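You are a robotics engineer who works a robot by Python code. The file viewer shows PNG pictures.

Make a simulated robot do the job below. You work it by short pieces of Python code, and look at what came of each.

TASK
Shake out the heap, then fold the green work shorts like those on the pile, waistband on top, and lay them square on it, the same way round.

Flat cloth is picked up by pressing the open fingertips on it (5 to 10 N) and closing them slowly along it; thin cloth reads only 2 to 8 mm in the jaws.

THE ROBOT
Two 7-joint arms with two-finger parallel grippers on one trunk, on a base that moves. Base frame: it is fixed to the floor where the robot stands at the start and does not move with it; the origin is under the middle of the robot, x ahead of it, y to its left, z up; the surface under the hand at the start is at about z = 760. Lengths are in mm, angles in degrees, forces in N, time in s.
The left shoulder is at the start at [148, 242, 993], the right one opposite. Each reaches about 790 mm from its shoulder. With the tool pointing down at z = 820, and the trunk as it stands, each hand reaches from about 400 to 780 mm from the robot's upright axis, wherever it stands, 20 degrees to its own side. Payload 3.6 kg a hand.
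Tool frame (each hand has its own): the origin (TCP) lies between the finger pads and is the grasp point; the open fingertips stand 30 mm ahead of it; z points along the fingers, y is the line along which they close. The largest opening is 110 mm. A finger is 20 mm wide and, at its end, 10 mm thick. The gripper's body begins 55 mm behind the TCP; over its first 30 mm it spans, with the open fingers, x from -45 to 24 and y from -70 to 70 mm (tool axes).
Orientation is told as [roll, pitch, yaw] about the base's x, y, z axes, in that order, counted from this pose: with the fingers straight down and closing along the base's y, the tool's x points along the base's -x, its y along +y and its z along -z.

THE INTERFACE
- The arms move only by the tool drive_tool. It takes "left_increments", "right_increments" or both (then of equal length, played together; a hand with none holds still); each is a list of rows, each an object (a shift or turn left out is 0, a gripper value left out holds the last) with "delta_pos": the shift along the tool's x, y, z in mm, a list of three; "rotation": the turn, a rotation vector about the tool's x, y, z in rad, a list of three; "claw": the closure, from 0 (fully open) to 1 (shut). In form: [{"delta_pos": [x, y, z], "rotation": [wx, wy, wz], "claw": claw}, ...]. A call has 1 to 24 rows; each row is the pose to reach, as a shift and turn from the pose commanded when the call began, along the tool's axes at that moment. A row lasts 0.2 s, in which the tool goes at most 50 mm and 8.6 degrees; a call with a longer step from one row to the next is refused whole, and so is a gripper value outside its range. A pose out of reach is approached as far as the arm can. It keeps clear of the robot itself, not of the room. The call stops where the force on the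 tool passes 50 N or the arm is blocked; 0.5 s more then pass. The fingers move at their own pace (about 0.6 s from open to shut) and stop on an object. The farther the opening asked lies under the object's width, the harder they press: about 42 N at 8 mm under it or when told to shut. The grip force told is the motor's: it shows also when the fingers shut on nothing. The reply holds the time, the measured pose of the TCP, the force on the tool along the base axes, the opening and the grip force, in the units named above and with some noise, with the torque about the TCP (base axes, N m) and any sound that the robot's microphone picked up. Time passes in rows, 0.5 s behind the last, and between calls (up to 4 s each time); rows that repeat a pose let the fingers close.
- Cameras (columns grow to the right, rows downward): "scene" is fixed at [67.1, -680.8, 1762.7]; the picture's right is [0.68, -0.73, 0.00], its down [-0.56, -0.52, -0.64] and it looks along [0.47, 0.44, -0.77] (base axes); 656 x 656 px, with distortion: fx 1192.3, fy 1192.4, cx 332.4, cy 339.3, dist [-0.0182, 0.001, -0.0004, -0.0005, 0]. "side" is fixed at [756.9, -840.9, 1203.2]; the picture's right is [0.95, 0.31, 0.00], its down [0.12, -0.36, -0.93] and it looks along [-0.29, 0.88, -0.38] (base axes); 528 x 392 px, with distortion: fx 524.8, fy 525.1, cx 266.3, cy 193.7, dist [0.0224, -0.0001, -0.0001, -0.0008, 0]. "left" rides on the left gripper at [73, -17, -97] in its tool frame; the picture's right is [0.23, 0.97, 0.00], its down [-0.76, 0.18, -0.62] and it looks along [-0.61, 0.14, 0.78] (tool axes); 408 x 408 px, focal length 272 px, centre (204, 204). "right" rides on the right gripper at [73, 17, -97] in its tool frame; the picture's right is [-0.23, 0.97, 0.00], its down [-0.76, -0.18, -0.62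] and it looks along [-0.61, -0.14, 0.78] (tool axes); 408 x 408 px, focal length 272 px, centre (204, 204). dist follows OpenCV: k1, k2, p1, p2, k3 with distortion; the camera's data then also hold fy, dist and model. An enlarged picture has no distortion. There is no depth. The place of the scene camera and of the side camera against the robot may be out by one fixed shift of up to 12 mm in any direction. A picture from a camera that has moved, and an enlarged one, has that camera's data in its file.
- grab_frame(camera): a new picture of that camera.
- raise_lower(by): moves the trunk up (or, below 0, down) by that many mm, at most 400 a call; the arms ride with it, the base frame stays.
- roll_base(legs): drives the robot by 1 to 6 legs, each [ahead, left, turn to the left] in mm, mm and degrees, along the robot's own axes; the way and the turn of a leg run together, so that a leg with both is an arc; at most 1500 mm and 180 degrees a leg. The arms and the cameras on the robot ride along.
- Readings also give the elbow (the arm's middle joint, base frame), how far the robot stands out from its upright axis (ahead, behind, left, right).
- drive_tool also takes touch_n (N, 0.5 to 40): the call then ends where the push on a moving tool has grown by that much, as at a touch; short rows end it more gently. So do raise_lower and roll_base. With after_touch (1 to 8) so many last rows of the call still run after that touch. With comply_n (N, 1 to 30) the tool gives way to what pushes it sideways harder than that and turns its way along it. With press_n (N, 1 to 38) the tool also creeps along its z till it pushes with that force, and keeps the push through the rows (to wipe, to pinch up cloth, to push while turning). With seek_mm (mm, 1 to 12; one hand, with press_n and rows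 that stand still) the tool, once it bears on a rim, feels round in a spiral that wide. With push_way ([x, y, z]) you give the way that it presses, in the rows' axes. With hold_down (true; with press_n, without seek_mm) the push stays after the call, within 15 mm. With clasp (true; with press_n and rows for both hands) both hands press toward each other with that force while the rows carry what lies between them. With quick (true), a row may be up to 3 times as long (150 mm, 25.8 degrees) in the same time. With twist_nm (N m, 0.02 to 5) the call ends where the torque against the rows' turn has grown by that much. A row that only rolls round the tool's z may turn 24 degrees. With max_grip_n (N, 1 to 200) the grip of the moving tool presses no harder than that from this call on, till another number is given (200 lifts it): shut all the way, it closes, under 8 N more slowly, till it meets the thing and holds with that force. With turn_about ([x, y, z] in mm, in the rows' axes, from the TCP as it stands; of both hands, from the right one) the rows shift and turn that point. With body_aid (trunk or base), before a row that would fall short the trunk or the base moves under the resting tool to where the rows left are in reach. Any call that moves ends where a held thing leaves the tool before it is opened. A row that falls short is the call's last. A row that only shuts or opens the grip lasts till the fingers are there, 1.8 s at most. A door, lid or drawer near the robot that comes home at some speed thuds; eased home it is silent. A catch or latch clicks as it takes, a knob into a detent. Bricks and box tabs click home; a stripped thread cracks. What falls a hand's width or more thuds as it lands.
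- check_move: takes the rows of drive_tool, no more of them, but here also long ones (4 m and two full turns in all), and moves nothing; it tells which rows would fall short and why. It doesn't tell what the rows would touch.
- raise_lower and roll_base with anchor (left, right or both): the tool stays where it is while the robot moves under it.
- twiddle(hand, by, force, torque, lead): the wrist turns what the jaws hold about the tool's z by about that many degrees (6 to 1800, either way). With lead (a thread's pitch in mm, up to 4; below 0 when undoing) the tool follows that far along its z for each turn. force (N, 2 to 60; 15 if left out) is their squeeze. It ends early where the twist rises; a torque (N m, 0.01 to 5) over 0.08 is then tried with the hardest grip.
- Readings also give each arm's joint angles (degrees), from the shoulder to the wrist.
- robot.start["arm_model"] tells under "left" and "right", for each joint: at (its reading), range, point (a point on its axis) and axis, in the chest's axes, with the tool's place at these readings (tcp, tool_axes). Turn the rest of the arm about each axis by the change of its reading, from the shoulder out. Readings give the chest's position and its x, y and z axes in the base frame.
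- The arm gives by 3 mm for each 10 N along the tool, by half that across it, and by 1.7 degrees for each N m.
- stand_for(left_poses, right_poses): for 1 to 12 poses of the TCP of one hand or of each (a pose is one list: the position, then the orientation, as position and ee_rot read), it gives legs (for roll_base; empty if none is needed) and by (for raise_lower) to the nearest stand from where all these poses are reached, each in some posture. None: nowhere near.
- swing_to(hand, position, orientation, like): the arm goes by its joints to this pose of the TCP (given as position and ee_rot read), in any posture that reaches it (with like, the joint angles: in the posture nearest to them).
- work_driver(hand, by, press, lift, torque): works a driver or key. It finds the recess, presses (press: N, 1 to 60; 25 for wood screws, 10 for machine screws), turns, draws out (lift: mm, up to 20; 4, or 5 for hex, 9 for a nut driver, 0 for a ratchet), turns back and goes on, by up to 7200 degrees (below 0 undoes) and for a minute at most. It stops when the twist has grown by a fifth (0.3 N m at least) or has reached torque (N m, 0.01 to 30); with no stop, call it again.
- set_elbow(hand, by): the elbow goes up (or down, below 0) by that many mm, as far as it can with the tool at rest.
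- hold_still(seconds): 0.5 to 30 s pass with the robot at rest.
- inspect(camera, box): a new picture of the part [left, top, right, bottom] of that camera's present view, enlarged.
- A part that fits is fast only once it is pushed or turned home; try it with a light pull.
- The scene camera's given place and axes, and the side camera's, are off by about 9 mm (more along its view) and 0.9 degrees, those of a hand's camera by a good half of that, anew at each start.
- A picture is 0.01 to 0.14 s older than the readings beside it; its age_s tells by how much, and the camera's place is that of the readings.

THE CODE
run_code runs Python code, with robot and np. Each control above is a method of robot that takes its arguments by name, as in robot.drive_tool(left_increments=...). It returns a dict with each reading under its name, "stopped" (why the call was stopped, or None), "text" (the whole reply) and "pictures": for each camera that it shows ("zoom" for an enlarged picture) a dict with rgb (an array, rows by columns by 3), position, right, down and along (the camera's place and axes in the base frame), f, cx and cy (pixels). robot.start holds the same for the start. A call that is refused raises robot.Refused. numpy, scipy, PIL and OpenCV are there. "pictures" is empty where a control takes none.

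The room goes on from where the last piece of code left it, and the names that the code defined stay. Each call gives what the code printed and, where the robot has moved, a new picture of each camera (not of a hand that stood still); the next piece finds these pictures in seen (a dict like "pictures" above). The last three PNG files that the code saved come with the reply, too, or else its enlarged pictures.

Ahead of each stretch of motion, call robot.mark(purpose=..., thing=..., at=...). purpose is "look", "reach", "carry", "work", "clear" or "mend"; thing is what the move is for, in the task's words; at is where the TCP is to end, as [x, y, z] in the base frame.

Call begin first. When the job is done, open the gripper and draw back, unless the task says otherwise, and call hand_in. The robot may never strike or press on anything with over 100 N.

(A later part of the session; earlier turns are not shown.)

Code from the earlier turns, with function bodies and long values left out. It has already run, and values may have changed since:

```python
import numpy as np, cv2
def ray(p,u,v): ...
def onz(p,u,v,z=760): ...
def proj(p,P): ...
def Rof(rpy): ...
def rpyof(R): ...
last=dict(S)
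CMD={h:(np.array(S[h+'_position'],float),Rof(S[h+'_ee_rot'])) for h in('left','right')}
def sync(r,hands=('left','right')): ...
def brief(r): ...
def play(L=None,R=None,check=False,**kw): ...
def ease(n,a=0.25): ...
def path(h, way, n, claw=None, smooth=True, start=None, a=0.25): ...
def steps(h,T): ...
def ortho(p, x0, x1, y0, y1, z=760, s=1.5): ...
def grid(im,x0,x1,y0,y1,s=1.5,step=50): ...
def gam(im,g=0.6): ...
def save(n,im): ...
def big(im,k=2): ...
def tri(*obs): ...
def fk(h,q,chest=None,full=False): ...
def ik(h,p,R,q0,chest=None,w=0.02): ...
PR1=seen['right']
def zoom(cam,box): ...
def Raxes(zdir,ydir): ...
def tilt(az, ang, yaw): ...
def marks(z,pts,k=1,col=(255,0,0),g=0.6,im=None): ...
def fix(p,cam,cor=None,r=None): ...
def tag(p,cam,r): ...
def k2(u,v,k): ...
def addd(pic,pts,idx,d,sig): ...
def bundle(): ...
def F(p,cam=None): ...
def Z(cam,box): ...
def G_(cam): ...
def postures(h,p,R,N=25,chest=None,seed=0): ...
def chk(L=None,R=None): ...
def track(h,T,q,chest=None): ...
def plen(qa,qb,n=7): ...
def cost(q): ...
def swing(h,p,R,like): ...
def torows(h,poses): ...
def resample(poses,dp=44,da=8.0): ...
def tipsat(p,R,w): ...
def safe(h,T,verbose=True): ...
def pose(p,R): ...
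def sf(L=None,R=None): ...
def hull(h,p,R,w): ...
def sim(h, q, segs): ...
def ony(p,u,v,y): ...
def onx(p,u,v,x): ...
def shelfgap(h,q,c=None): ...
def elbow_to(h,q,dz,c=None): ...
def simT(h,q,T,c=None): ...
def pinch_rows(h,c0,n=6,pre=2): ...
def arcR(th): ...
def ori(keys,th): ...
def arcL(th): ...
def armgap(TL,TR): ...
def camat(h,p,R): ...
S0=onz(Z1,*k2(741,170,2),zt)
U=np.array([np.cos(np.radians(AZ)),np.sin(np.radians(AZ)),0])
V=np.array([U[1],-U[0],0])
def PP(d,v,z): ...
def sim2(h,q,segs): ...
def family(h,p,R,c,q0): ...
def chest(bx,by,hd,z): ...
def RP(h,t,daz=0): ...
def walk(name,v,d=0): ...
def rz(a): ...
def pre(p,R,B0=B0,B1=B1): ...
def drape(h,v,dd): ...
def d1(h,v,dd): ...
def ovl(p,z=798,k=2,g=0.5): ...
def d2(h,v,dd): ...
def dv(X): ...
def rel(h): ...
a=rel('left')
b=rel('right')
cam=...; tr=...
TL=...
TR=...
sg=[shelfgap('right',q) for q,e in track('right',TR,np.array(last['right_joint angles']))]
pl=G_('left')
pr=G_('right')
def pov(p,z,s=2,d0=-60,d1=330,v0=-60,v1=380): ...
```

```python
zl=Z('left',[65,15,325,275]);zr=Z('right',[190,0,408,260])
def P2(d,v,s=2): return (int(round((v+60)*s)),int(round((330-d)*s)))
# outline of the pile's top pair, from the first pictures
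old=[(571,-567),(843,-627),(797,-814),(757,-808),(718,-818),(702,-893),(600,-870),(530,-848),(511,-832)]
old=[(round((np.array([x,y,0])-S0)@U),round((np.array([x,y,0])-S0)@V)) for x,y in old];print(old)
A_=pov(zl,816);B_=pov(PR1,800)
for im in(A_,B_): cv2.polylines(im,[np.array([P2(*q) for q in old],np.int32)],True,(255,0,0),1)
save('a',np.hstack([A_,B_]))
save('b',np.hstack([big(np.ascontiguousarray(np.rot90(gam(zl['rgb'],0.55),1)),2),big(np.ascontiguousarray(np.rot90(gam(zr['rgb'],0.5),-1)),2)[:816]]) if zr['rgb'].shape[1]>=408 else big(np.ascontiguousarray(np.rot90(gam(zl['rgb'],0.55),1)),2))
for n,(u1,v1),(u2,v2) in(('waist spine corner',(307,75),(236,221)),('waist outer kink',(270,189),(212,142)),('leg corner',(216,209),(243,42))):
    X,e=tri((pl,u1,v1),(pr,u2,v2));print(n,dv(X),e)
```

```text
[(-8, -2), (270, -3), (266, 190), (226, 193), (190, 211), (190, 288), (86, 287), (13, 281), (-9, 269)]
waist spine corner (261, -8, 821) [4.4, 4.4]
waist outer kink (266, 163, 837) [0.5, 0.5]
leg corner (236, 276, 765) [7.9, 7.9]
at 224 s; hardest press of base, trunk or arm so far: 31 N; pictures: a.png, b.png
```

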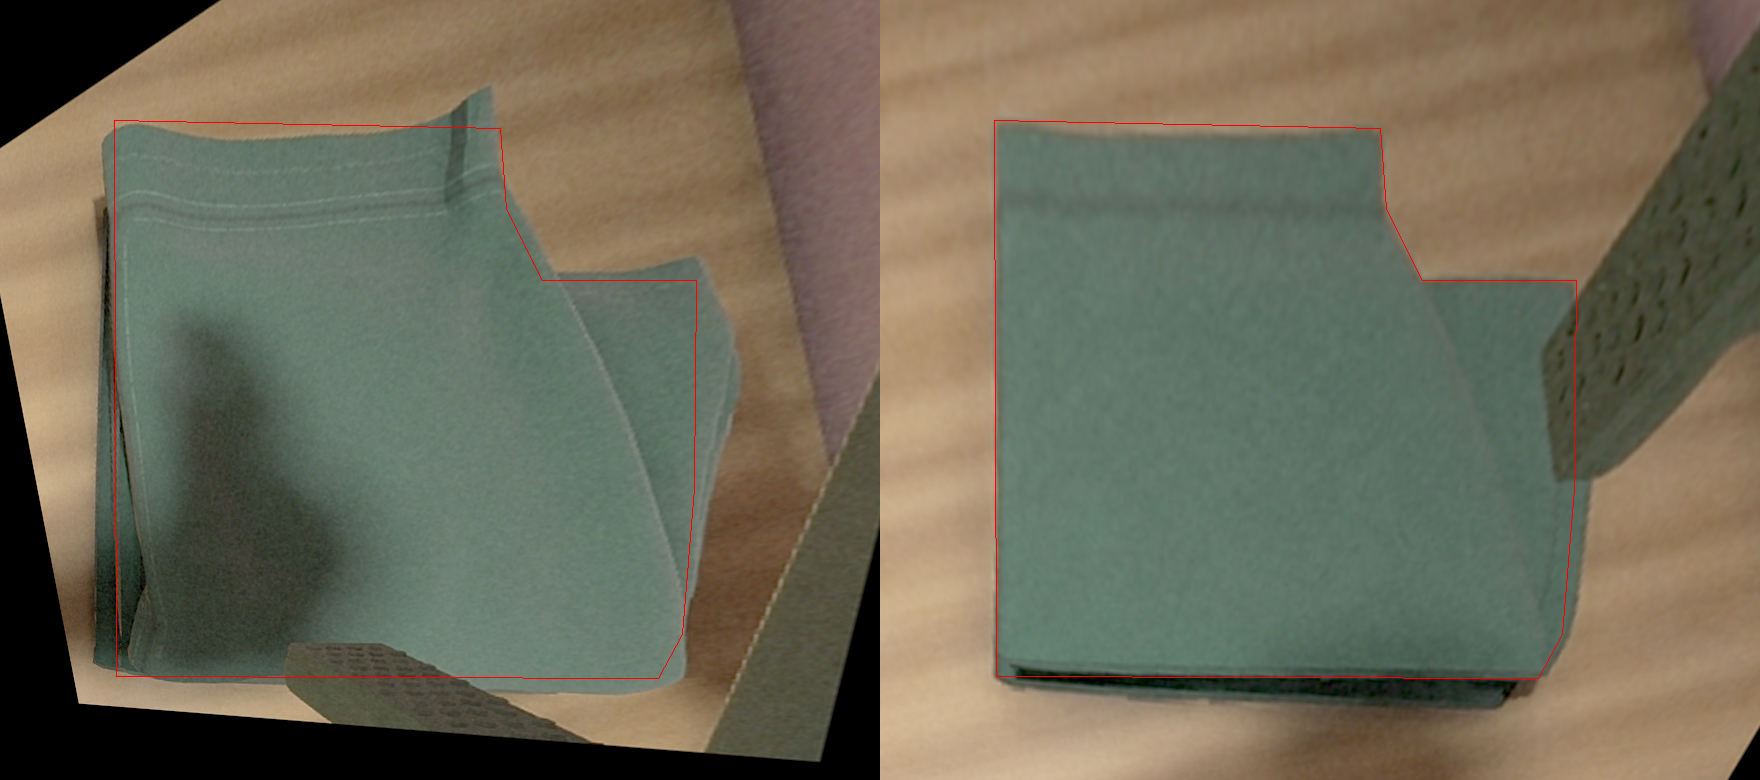

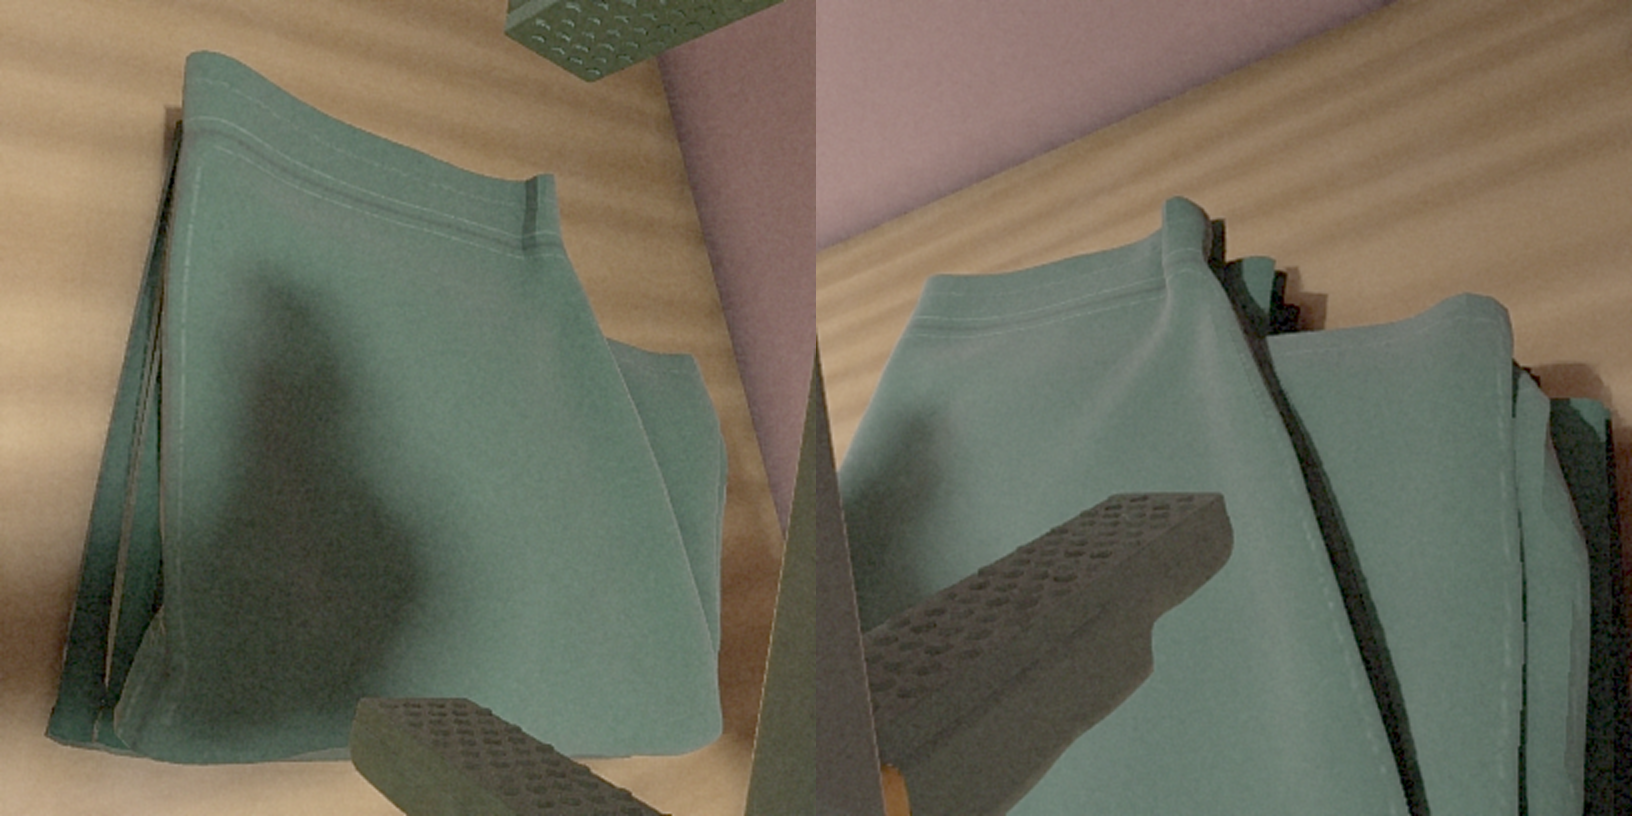

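Request:
hand_in()

```text
Handed in.
```

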